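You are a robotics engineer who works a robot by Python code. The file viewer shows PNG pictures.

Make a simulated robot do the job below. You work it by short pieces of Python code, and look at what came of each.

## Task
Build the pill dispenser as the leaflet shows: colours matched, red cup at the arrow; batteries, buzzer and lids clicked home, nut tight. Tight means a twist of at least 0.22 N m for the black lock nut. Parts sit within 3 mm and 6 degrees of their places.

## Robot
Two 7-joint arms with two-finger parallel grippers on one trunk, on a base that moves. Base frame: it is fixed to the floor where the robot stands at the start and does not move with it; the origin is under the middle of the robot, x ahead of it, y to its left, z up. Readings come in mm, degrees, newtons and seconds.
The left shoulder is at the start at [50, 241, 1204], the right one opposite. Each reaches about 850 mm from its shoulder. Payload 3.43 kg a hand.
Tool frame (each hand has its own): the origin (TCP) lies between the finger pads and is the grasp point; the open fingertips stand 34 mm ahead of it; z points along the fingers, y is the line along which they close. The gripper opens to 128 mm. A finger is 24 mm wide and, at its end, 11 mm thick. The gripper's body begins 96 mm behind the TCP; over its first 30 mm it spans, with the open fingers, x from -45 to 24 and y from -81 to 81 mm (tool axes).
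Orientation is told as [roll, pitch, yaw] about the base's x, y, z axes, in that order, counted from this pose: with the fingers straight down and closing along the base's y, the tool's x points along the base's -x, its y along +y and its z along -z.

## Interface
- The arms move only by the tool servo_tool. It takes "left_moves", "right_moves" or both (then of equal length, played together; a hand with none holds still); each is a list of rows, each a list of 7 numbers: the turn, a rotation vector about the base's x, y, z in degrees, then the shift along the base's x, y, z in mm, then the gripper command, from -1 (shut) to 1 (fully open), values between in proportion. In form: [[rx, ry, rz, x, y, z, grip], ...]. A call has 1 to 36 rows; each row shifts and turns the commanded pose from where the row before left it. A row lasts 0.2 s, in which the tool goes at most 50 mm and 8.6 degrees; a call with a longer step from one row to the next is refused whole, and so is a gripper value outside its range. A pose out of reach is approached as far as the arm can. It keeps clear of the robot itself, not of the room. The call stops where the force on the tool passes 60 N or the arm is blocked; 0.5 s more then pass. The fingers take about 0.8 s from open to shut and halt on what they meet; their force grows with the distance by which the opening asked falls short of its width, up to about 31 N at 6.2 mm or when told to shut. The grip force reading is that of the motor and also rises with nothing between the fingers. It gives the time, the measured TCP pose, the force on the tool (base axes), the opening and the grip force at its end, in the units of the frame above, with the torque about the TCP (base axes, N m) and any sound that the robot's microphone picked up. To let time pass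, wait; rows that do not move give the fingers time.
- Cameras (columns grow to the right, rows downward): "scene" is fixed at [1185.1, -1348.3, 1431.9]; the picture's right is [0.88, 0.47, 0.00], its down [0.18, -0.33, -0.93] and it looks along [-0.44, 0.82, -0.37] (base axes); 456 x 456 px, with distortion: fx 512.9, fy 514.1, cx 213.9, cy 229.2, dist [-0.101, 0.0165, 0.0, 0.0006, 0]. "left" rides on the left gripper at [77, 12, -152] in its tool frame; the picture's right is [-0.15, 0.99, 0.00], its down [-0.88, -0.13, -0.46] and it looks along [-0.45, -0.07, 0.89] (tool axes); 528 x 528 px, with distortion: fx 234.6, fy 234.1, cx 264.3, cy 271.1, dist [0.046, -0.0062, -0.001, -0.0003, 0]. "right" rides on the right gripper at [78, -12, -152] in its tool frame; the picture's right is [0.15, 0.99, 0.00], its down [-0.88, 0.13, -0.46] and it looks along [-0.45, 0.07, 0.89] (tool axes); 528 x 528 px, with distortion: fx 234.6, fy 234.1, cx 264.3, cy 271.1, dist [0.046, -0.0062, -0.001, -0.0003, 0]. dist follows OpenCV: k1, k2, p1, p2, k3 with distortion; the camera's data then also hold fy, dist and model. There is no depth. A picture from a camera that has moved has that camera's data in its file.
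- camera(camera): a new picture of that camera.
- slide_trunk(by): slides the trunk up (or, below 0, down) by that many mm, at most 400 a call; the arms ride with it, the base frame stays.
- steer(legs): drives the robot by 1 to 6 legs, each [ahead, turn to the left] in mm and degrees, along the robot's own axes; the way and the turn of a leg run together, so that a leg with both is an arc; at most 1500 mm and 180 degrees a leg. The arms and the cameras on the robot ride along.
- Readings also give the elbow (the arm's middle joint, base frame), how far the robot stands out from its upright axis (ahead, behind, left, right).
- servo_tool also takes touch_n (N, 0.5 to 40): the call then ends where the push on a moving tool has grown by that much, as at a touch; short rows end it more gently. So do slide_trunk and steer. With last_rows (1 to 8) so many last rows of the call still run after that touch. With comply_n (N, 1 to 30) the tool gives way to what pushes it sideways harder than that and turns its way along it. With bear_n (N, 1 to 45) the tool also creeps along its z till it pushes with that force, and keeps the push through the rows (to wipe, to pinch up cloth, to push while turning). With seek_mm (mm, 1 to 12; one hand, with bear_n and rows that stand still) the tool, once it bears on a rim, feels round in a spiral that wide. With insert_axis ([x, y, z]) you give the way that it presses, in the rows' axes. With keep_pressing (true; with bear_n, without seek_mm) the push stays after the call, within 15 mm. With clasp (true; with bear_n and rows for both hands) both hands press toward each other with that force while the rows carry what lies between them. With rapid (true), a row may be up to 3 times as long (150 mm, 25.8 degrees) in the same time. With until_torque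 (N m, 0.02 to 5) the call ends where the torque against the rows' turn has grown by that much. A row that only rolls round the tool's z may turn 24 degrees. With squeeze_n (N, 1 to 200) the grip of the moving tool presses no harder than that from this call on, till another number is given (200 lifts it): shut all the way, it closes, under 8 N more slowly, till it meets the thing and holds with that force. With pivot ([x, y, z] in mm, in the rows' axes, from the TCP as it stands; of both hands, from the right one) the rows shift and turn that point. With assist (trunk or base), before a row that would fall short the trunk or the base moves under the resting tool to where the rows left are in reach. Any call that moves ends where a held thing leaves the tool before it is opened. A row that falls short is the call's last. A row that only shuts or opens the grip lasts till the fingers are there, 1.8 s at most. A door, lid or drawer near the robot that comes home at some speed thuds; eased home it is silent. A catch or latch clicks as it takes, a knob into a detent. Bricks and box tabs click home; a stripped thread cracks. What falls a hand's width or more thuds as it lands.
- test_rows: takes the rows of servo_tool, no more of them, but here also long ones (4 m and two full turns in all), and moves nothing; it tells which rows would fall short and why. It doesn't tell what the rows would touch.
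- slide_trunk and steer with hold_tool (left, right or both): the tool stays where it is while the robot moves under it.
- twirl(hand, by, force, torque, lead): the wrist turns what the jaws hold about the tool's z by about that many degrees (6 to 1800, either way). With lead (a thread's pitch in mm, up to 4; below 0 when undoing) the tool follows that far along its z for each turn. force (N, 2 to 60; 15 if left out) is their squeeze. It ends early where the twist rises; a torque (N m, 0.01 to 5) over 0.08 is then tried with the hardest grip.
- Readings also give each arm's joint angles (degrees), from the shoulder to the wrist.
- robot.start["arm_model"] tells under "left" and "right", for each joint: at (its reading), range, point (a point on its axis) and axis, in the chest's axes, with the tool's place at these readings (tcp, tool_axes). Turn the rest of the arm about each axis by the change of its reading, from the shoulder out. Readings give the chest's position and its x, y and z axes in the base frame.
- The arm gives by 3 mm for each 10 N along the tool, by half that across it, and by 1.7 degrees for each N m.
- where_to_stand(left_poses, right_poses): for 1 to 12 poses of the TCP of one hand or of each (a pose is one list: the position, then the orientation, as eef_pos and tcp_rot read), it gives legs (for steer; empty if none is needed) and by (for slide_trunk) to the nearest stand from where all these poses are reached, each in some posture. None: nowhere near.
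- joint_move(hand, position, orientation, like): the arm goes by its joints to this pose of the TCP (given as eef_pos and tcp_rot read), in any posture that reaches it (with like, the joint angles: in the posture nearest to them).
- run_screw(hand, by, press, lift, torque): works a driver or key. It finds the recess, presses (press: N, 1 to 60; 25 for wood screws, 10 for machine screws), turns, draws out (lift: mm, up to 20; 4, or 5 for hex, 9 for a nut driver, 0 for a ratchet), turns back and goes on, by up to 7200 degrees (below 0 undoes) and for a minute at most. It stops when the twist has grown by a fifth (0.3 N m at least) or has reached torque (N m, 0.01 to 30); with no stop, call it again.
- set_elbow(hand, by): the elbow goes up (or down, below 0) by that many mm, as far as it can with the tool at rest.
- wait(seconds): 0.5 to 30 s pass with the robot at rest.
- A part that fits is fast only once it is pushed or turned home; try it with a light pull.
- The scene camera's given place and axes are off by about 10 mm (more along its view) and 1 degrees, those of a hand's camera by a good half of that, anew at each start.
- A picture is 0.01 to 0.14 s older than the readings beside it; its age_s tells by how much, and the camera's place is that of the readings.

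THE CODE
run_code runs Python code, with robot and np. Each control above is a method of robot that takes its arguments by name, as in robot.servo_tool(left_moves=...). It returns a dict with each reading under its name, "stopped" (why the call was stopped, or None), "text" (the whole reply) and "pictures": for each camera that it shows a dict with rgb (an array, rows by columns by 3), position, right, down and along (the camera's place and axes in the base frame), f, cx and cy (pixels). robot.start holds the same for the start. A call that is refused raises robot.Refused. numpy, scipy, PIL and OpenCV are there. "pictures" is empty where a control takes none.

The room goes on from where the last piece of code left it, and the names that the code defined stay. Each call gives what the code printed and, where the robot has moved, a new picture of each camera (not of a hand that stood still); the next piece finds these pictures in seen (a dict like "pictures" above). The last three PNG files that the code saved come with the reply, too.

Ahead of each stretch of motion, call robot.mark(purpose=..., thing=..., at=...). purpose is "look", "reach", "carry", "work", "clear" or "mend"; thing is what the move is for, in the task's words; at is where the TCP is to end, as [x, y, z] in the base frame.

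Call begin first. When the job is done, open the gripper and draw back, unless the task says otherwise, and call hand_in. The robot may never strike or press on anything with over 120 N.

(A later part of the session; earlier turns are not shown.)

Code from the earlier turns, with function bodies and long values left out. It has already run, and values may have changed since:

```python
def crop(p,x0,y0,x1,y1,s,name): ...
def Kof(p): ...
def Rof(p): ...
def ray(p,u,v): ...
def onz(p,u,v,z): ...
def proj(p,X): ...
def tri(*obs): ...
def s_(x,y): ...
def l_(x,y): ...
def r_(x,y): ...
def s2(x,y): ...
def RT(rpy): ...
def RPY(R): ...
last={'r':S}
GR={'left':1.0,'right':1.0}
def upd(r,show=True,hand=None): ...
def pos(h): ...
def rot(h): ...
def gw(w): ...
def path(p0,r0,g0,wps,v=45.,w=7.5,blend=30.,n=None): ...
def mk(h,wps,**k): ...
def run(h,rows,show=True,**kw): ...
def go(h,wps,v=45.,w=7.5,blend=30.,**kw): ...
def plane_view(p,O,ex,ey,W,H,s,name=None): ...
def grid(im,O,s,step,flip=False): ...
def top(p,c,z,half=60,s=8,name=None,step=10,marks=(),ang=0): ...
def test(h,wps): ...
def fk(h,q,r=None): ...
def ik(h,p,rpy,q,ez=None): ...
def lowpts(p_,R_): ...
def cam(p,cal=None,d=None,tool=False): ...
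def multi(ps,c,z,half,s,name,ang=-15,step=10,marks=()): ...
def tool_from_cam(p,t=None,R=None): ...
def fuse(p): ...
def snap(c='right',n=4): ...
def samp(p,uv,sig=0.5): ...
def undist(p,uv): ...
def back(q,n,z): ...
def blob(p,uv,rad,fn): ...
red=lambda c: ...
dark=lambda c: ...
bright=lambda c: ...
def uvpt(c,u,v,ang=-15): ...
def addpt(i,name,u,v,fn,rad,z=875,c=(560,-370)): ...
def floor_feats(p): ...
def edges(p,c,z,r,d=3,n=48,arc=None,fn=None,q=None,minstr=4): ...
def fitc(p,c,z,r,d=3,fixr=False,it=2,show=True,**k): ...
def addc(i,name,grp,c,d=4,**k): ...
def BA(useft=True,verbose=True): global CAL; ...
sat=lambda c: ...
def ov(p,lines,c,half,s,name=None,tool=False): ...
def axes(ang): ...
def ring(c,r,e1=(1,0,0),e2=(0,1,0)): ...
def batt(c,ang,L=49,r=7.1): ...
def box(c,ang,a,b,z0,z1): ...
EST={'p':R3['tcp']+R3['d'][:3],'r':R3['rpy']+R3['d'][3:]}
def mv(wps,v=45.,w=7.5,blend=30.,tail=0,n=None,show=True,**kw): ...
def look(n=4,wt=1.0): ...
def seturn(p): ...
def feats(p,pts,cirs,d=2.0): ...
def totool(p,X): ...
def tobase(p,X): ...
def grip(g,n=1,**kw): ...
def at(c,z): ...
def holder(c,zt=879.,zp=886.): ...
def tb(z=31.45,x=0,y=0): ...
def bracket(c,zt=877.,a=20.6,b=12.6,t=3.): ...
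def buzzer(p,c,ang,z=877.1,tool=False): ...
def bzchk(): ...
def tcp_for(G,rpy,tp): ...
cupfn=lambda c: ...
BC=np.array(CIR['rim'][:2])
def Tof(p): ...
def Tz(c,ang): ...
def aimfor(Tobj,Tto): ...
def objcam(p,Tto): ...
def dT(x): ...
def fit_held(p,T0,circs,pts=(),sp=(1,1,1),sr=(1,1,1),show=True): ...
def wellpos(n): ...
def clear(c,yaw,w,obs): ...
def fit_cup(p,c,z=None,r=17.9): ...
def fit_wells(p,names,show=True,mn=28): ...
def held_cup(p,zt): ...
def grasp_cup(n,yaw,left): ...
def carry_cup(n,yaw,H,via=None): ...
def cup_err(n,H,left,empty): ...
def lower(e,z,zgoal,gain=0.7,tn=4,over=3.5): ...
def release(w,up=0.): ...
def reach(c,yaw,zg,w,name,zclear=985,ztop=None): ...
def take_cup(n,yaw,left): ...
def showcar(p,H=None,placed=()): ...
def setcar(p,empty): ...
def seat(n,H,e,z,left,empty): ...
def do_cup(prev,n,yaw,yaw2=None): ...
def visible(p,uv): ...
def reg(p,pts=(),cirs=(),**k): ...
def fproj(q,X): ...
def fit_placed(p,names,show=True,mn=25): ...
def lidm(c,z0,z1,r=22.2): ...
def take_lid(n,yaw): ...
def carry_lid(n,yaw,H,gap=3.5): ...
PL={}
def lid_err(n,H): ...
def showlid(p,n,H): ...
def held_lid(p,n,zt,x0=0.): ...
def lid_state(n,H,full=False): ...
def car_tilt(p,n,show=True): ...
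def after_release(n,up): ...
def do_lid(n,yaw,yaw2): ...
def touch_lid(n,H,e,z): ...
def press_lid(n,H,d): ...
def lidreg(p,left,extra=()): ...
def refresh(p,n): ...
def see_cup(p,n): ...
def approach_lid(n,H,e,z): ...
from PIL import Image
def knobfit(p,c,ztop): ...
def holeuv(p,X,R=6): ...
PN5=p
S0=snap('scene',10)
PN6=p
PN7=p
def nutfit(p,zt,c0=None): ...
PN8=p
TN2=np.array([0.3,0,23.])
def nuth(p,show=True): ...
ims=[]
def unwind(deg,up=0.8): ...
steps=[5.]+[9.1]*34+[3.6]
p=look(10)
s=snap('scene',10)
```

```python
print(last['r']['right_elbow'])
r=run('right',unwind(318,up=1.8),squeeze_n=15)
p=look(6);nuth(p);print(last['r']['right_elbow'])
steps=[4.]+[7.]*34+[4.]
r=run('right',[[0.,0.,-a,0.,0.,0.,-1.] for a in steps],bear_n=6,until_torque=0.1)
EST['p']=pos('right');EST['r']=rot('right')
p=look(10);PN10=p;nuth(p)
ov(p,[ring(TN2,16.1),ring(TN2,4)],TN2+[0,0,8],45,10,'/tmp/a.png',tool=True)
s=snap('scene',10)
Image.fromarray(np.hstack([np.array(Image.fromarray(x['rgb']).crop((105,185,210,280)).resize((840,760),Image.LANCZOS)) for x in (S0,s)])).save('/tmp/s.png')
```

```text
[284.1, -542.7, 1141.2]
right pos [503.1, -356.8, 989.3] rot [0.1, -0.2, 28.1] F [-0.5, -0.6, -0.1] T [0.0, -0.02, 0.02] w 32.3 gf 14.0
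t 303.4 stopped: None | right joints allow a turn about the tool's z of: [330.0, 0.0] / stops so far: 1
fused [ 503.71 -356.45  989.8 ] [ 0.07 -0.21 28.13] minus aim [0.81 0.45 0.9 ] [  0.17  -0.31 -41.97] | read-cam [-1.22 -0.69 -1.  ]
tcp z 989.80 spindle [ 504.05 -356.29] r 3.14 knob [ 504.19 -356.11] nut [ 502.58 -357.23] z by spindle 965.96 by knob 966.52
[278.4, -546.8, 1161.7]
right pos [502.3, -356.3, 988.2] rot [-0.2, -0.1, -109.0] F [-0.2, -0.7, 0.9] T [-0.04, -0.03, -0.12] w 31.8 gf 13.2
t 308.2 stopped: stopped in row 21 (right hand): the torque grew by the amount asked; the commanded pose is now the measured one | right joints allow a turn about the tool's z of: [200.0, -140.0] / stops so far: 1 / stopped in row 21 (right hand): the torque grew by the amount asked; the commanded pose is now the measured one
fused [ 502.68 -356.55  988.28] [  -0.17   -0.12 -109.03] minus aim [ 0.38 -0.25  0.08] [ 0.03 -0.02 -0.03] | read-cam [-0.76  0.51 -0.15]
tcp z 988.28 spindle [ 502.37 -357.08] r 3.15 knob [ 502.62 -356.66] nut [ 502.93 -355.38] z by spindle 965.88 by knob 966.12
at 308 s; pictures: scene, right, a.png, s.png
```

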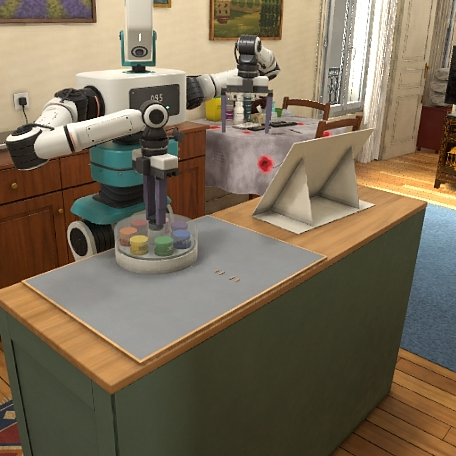

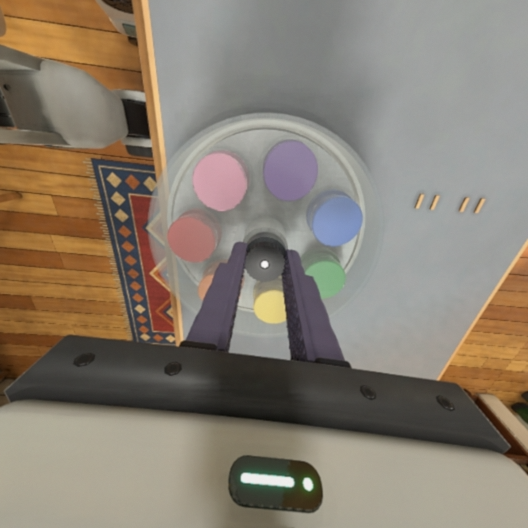

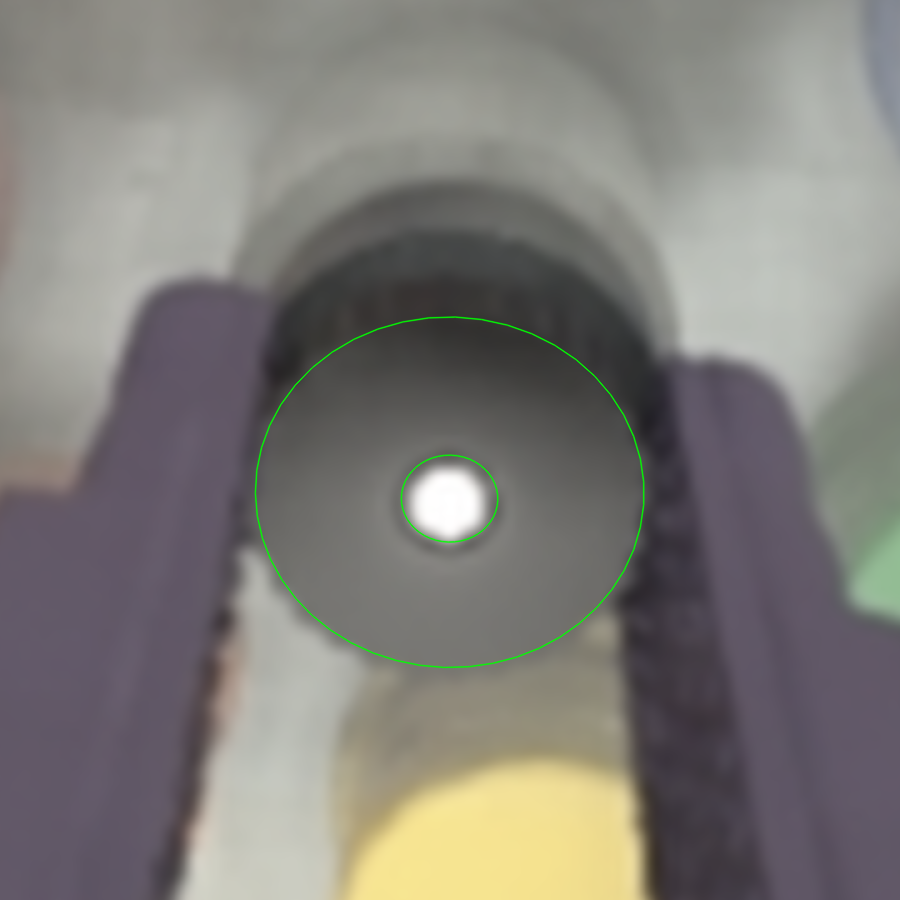

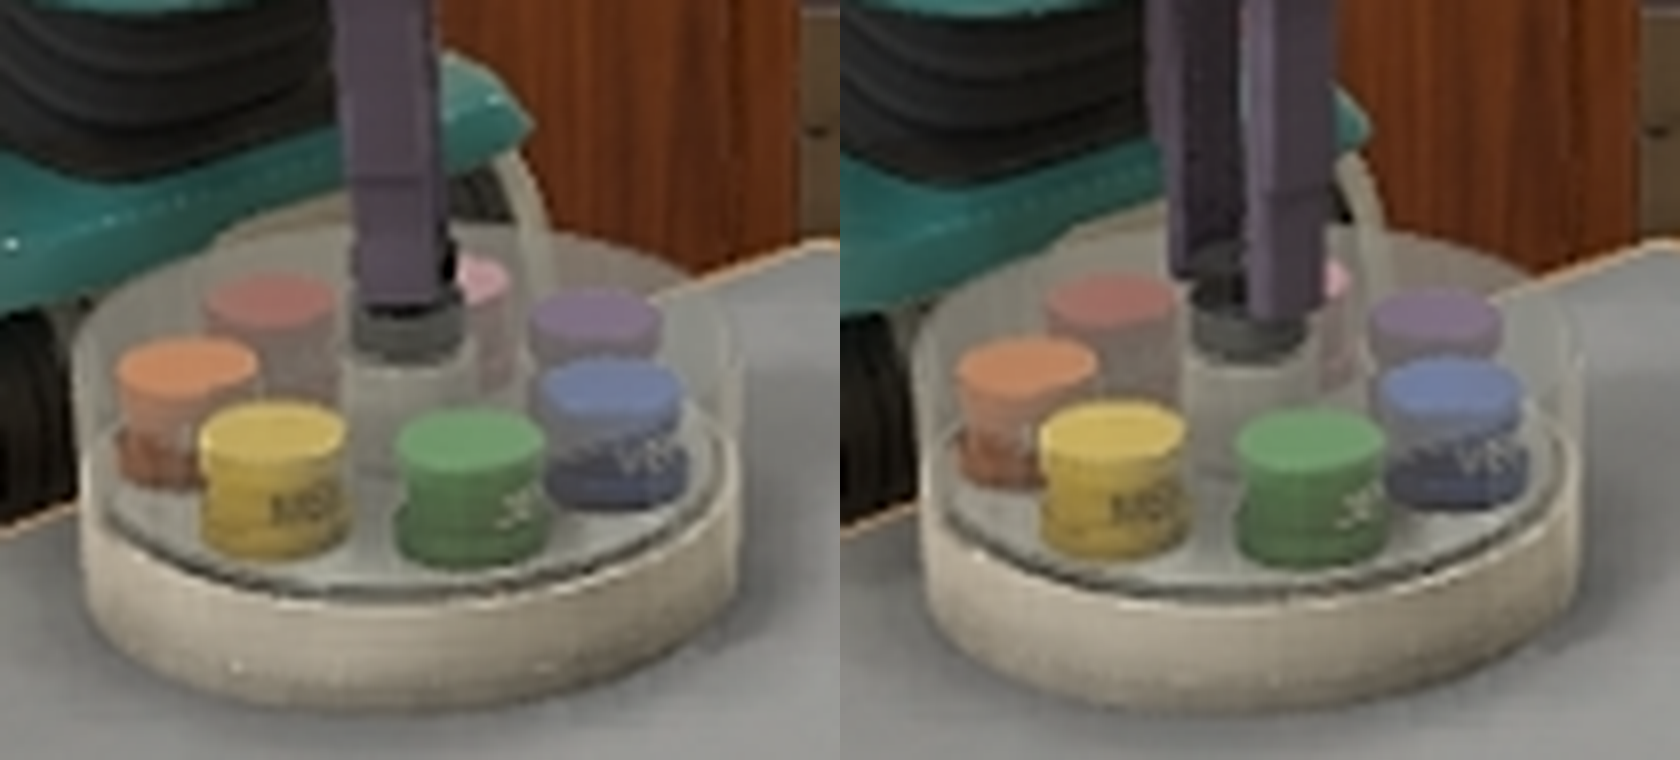

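```python
rows=[[0.]*6+[-1.]]*3+[[0.,0.,-1.0,0.,0.,0.,-1.]]*5+[[0.]*6+[-1.]]*3
r=run('right',rows,bear_n=9,keep_pressing=True,until_torque=0.42,squeeze_n=200)
print(r['text'])
```

```text
right pos [502.3, -356.2, 988.1] rot [0.1, -0.2, -113.5] F [-1.7, -0.6, 8.4] T [-0.04, 0.11, 0.16] w 31.6 gf 29.9
t 310.7 stopped: None | right joints allow a turn about the tool's z of: [190.0, -150.0] / stops so far: 1
time_s: 310.7
left_eef_pos: [513.5, 152.0, 1129.0]
left_tcp_rot: [-0.1, -0.1, -63.2]
left_wrist_force: [-0.2, -0.5, -0.4]
left_mean force: [0.03, -0.23, 0.1]
left_torque: [0.01, 0.0, -0.02]
left_grip_width: 128.0
left_finger_force: 0.1
left_joint angles: [122.9, 63.8, -88.7, 128.4, -58.5, 104.3, -161.1]
left_elbow: [458.3, 434.6, 1280.1]
right_eef_pos: [502.3, -356.2, 988.1]
right_tcp_rot: [0.1, -0.2, -113.5]
right_wrist_force: [-1.7, -0.6, 8.4]
right_mean force: [-0.81, -1.24, 9.3]
right_still pressing with: 9
right_torque: [-0.04, 0.11, 0.16]
right_grip_width: 31.6
right_finger_force: 29.9
right_joint angles: [74.6, 54.9, -66.0, 115.3, -93.4, 104.1, -21.9]
right_elbow: [283.5, -544.5, 1151.1]
right joints allow a turn about the tool's z of: [190.0, -150.0]
trunk travel left (down, up): [-368.0, 34.0]
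robot x, y, heading: [164.0, -18.6, -13.5]
stands out: [477.0, 280.0, 570.0, 553.0]
chest position: [163.7, -18.9, 1196.0]
chest axes: [[0.9725, -0.2329, 0.0007], [0.2329, 0.9725, -0.0003], [-0.0006, 0.0004, 1.0]]
stops so far: 1
at 311 s; pictures: scene, right
```

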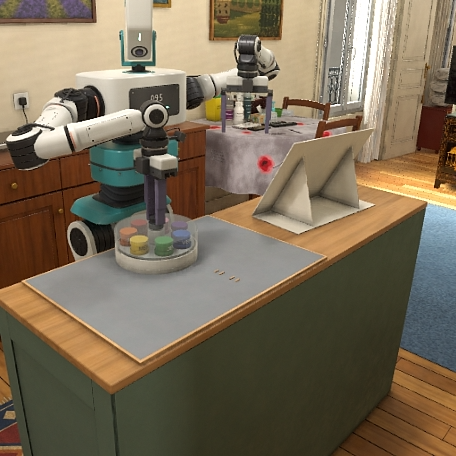

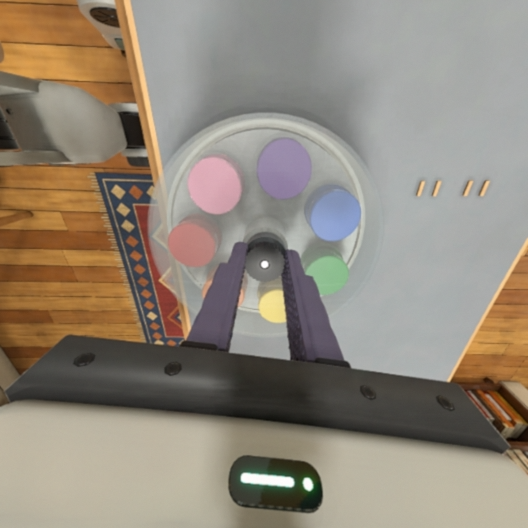

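```python
def lidaz(p,names=('pink','purple','blue','red','green','yellow','orange')):
    out={}
    for k in names:
        o=fitc(p,PL[k],930.8,22.3,3.0,fn=sat,show=False)
        if o is not None and len(o[2])>24:
            d=o[0]-BC[:2];d0=np.array(PL[k][:2])-BC[:2]
            out[k]=(round(float(np.degrees(np.arctan2(d0[0]*d[1]-d0[1]*d[0],d0@d))),1),round(float(o[1]),1))
    print(out)
EST['r']=rot('right');p=look(6);lidaz(p)
rows=[[0.,0.,-1.5,0.,0.,0.,-1.]]*30+[[0.]*6+[-1.]]*2
r=run('right',rows,bear_n=10,keep_pressing=True,until_torque=0.16)
print([l for l in r['text'].split('\n') if 'right' in l or 'sound' in l or 'heard' in l])
EST['r']=rot('right');p=look(6);lidaz(p)
```

```text
fused [ 502.66 -355.99  988.34] [   0.09   -0.23 -113.48] minus aim [0.36 0.31 0.14] [-0.01 -0.03  0.02] | read-cam [-0.73 -0.42 -0.48]
{'pink': (0.2, 22.4), 'purple': (0.3, 22.3), 'blue': (1.1, 22.3), 'red': (-0.3, 22.2), 'green': (-0.5, 22.3), 'yellow': (-0.8, 22.3)}
right pos [502.3, -356.0, 987.9] rot [0.2, -0.2, -123.6] F [-0.4, -0.4, -0.8] T [0.02, 0.03, 0.01] w 31.2 gf 29.7
t 313.6 stopped: stopped in row 8 (right hand): the torque grew by the amount asked; the commanded pose is now the measured one | right joints allow a turn about the tool's z of: [180.0, -160.0] / stops so far: 1 / stopped in row 8 (right hand): the torque grew by the amount asked; the commanded pose is now the measured one
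['right_eef_pos: [502.3, -356.0, 987.9]', 'right_tcp_rot: [0.2, -0.2, -123.6]', 'right_wrist_force: [-0.4, -0.4, -0.8]', 'right_torque: [0.02, 0.03, 0.01]', 'right_grip_width: 31.2', 'right_finger_force: 29.7', 'right_joint angles: [74.3, 55.0, -65.7, 115.6, -93.5, 104.2, -11.7]', 'right_elbow: [285.5, -544.9, 1150.2]', "right joints allow a turn about the tool's z of: [180.0, -160.0]", 'stopped in row 8 (right hand): the torque grew by the amount asked; the commanded pose is now the measured one']
fused [ 502.53 -356.35  988.06] [   0.2    -0.23 -123.56] minus aim [ 0.23 -0.05 -0.14] [ 0.   -0.03  0.04] | read-cam [-0.46  0.71 -0.31]
{'pink': (0.5, 22.3), 'purple': (0.2, 22.3), 'blue': (0.6, 22.3), 'red': (0.2, 22.2), 'green': (-0.9, 22.1)}
at 314 s; pictures: scene, right
```

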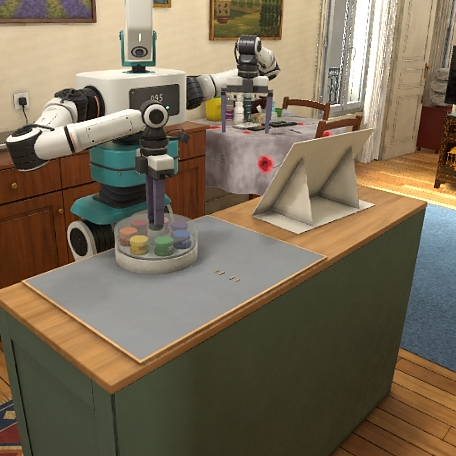

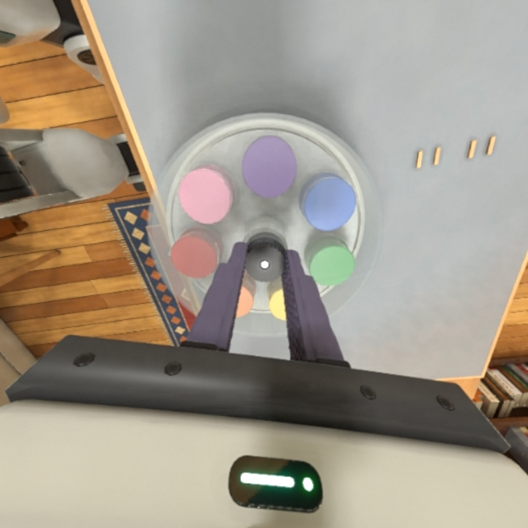

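```python
rows=[[0.]*6+[-1.]]*2+[[0.,0.,-0.625,0.,0.,0.,-1.]]*4+[[0.]*6+[-1.]]*2
r=run('right',rows,bear_n=10,keep_pressing=True,until_torque=0.42)
print([l for l in r['text'].split('\n') if 'right' in l or 'sound' in l or 'heard' in l])
EST['r']=rot('right');p=look(6);lidaz(p)
```

```text
right pos [502.3, -356.0, 987.8] rot [0.3, -0.1, -125.5] F [-2.5, -1.1, 10.4] T [-0.11, 0.06, 0.33] w 31.2 gf 29.8
t 316.2 stopped: None | right joints allow a turn about the tool's z of: [180.0, -160.0] / stops so far: 1
['right_eef_pos: [502.3, -356.0, 987.8]', 'right_tcp_rot: [0.3, -0.1, -125.5]', 'right_wrist_force: [-2.5, -1.1, 10.4]', 'right_mean force: [-0.77, -0.87, 10.38]', 'right_still pressing with: 10', 'right_torque: [-0.11, 0.06, 0.33]', 'right_grip_width: 31.2', 'right_finger_force: 29.8', 'right_joint angles: [74.1, 55.0, -65.6, 115.6, -93.7, 104.0, -9.9]', 'right_elbow: [285.5, -544.9, 1150.2]', "right joints allow a turn about the tool's z of: [180.0, -160.0]"]
fused [ 502.44 -355.91  987.88] [   0.33   -0.08 -125.47] minus aim [ 0.14  0.39 -0.32] [0.03 0.02 0.03] | read-cam [-0.27 -0.18 -0.16]
{'pink': (0.2, 22.4), 'purple': (0.3, 22.3), 'blue': (1.0, 22.4), 'red': (-0.2, 22.3), 'green': (-0.8, 22.2)}
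at 316 s; pictures: scene
```

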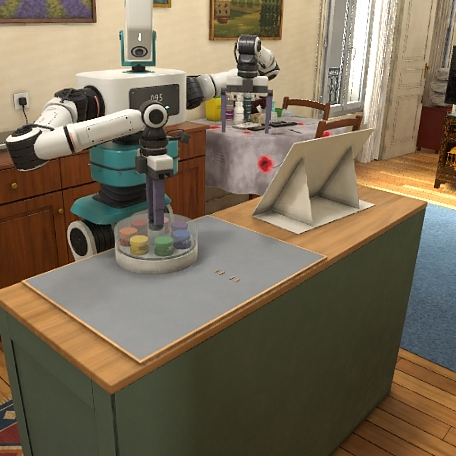

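```python
robot.mark(purpose='clear',thing='black lock nut',at=[450.,-400.,1100.])
r=run('right',[[0.,0.,0.,0.,0.,2.5,-1.]])
```

```text
right pos [502.3, -356.0, 987.8] rot [0.3, -0.1, -125.6] F [-0.2, -0.3, 1.9] T [-0.04, 0.05, 0.27] w 31.2 gf 29.9
t 316.6 stopped: None | right joints allow a turn about the tool's z of: [180.0, -160.0] / stops so far: 1
at 317 s; pictures: scene
```

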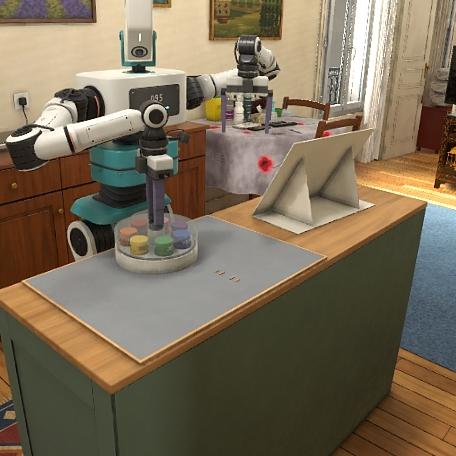

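```python
EST['p']=pos('right');EST['r']=rot('right')
p0=EST['p'].copy()
test('right',[(at(p0,1040),EST['r']),(at((470,-370),1090),(0,0,-110)),(at((400,-390),1110),(0,0,-75))])
r=run('right',[[0.,0.,0.,0.,0.,0.8,-1.],[0.]*6+[gw(50)]])
r=mv([(at(p0,1040),None,gw(80)),(at((470,-370),1090),(0,0,-110),1.0),(at((400,-390),1110),(0,0,-75),1.0)],v=28,w=7.5,blend=16,tail=1)
p=look(10);PF=p
lidaz(p)
o1=fitc(p,BC,893.7,106,3.0,fn=bright,fixr=False)
ov(p,[],at(BC,910),110,5,'/tmp/a.png')
s=snap('scene',10)
crop(s,100,185,215,285,9,'/tmp/s.png')
```

```text
(array([ 400., -390., 1110.]), (0, 0, -75)) every row is in reach
right pos [504.6, -355.0, 987.0] rot [0.3, 0.0, -125.7] F [0.4, -0.1, -0.5] T [-0.01, -0.02, 0.03] w 50.2 gf 0.0
t 317.3 stopped: None | right joints allow a turn about the tool's z of: [180.0, -160.0] / stops so far: 1
right pos [401.9, -389.8, 1108.6] rot [-0.2, -0.1, -75.3] F [-0.7, 0.0, -0.3] T [-0.01, -0.01, 0.01] w 127.2 gf 0.1
t 320.2 stopped: None | right joints allow a turn about the tool's z of: [230.0, -110.0] / stops so far: 1
fused [ 402.13 -389.56 1109.14] [ -0.2   -0.09 -75.29] minus aim [ 2.13  0.44 -0.86] [-0.2  -0.09 -0.29] | read-cam [-0.45 -0.47 -1.07]
{'pink': (-0.6, 22.4), 'purple': (-0.4, 22.1), 'blue': (1.5, 22.2), 'red': (-0.9, 22.3), 'yellow': (0.1, 22.3), 'orange': (-0.3, 22.3)}
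c [ 503.32 -355.55] r 106.03 n 37 med 0.18
at 320 s; pictures: scene, right, a.png, s.png
```

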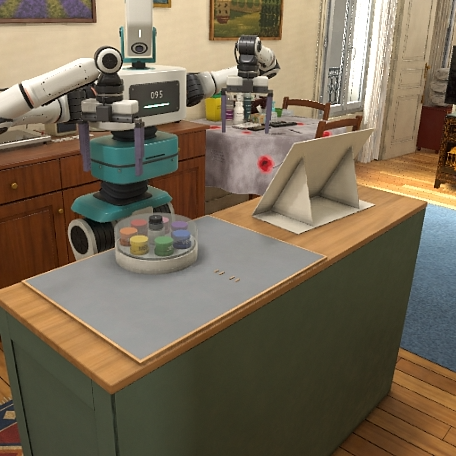

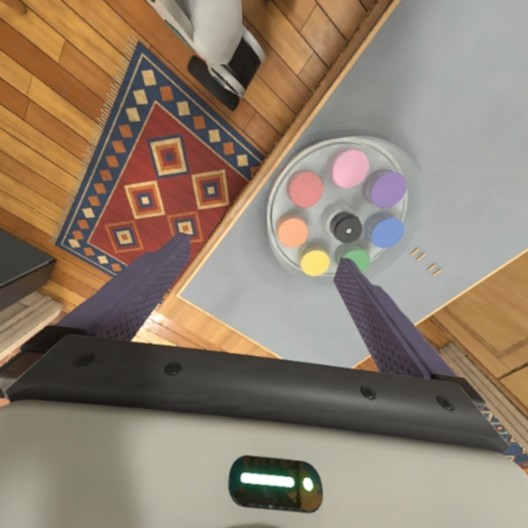

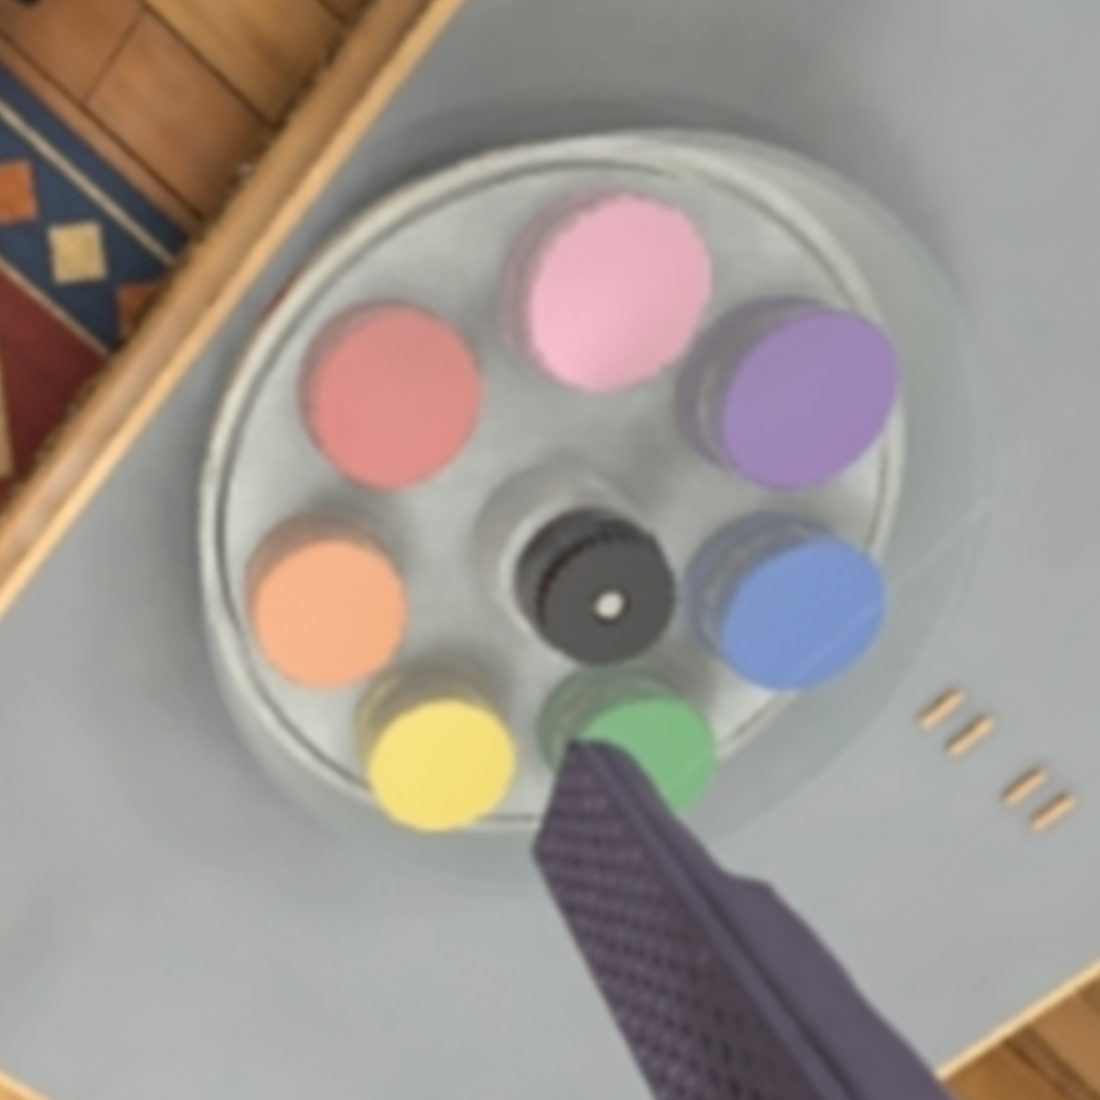

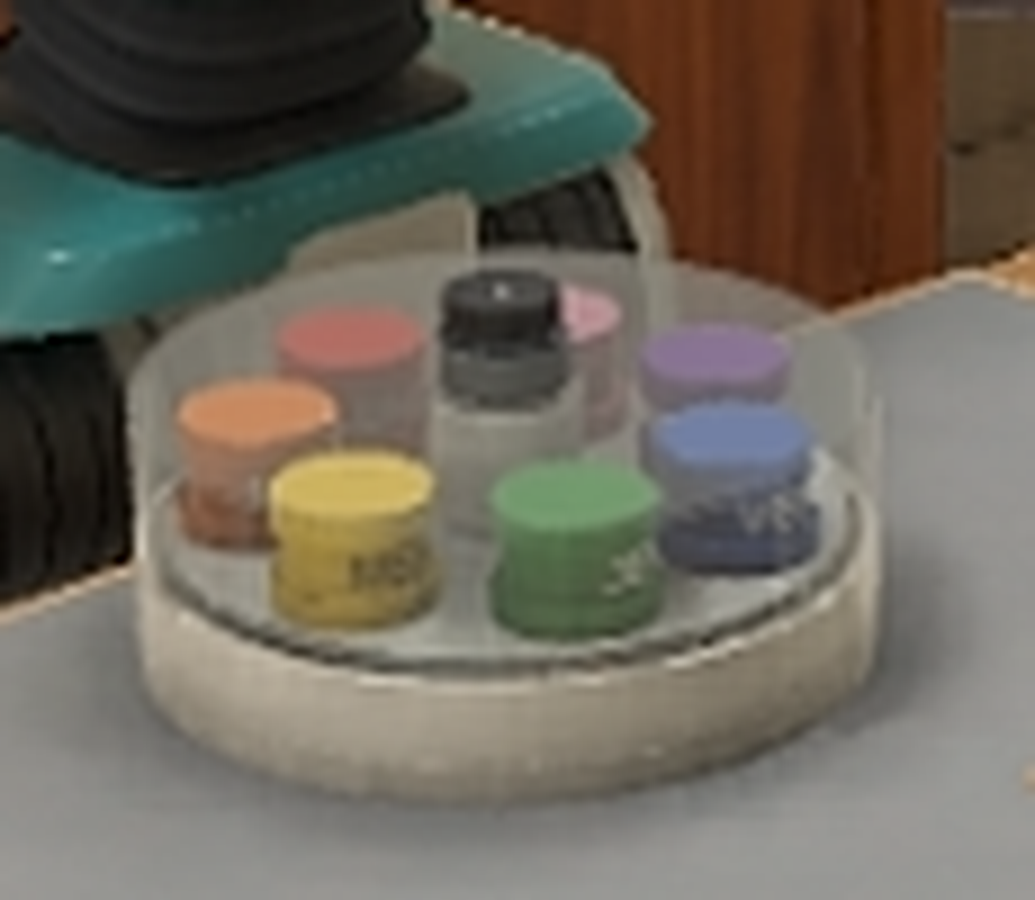

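Request:
hand_in()

```text
Handed in.
```

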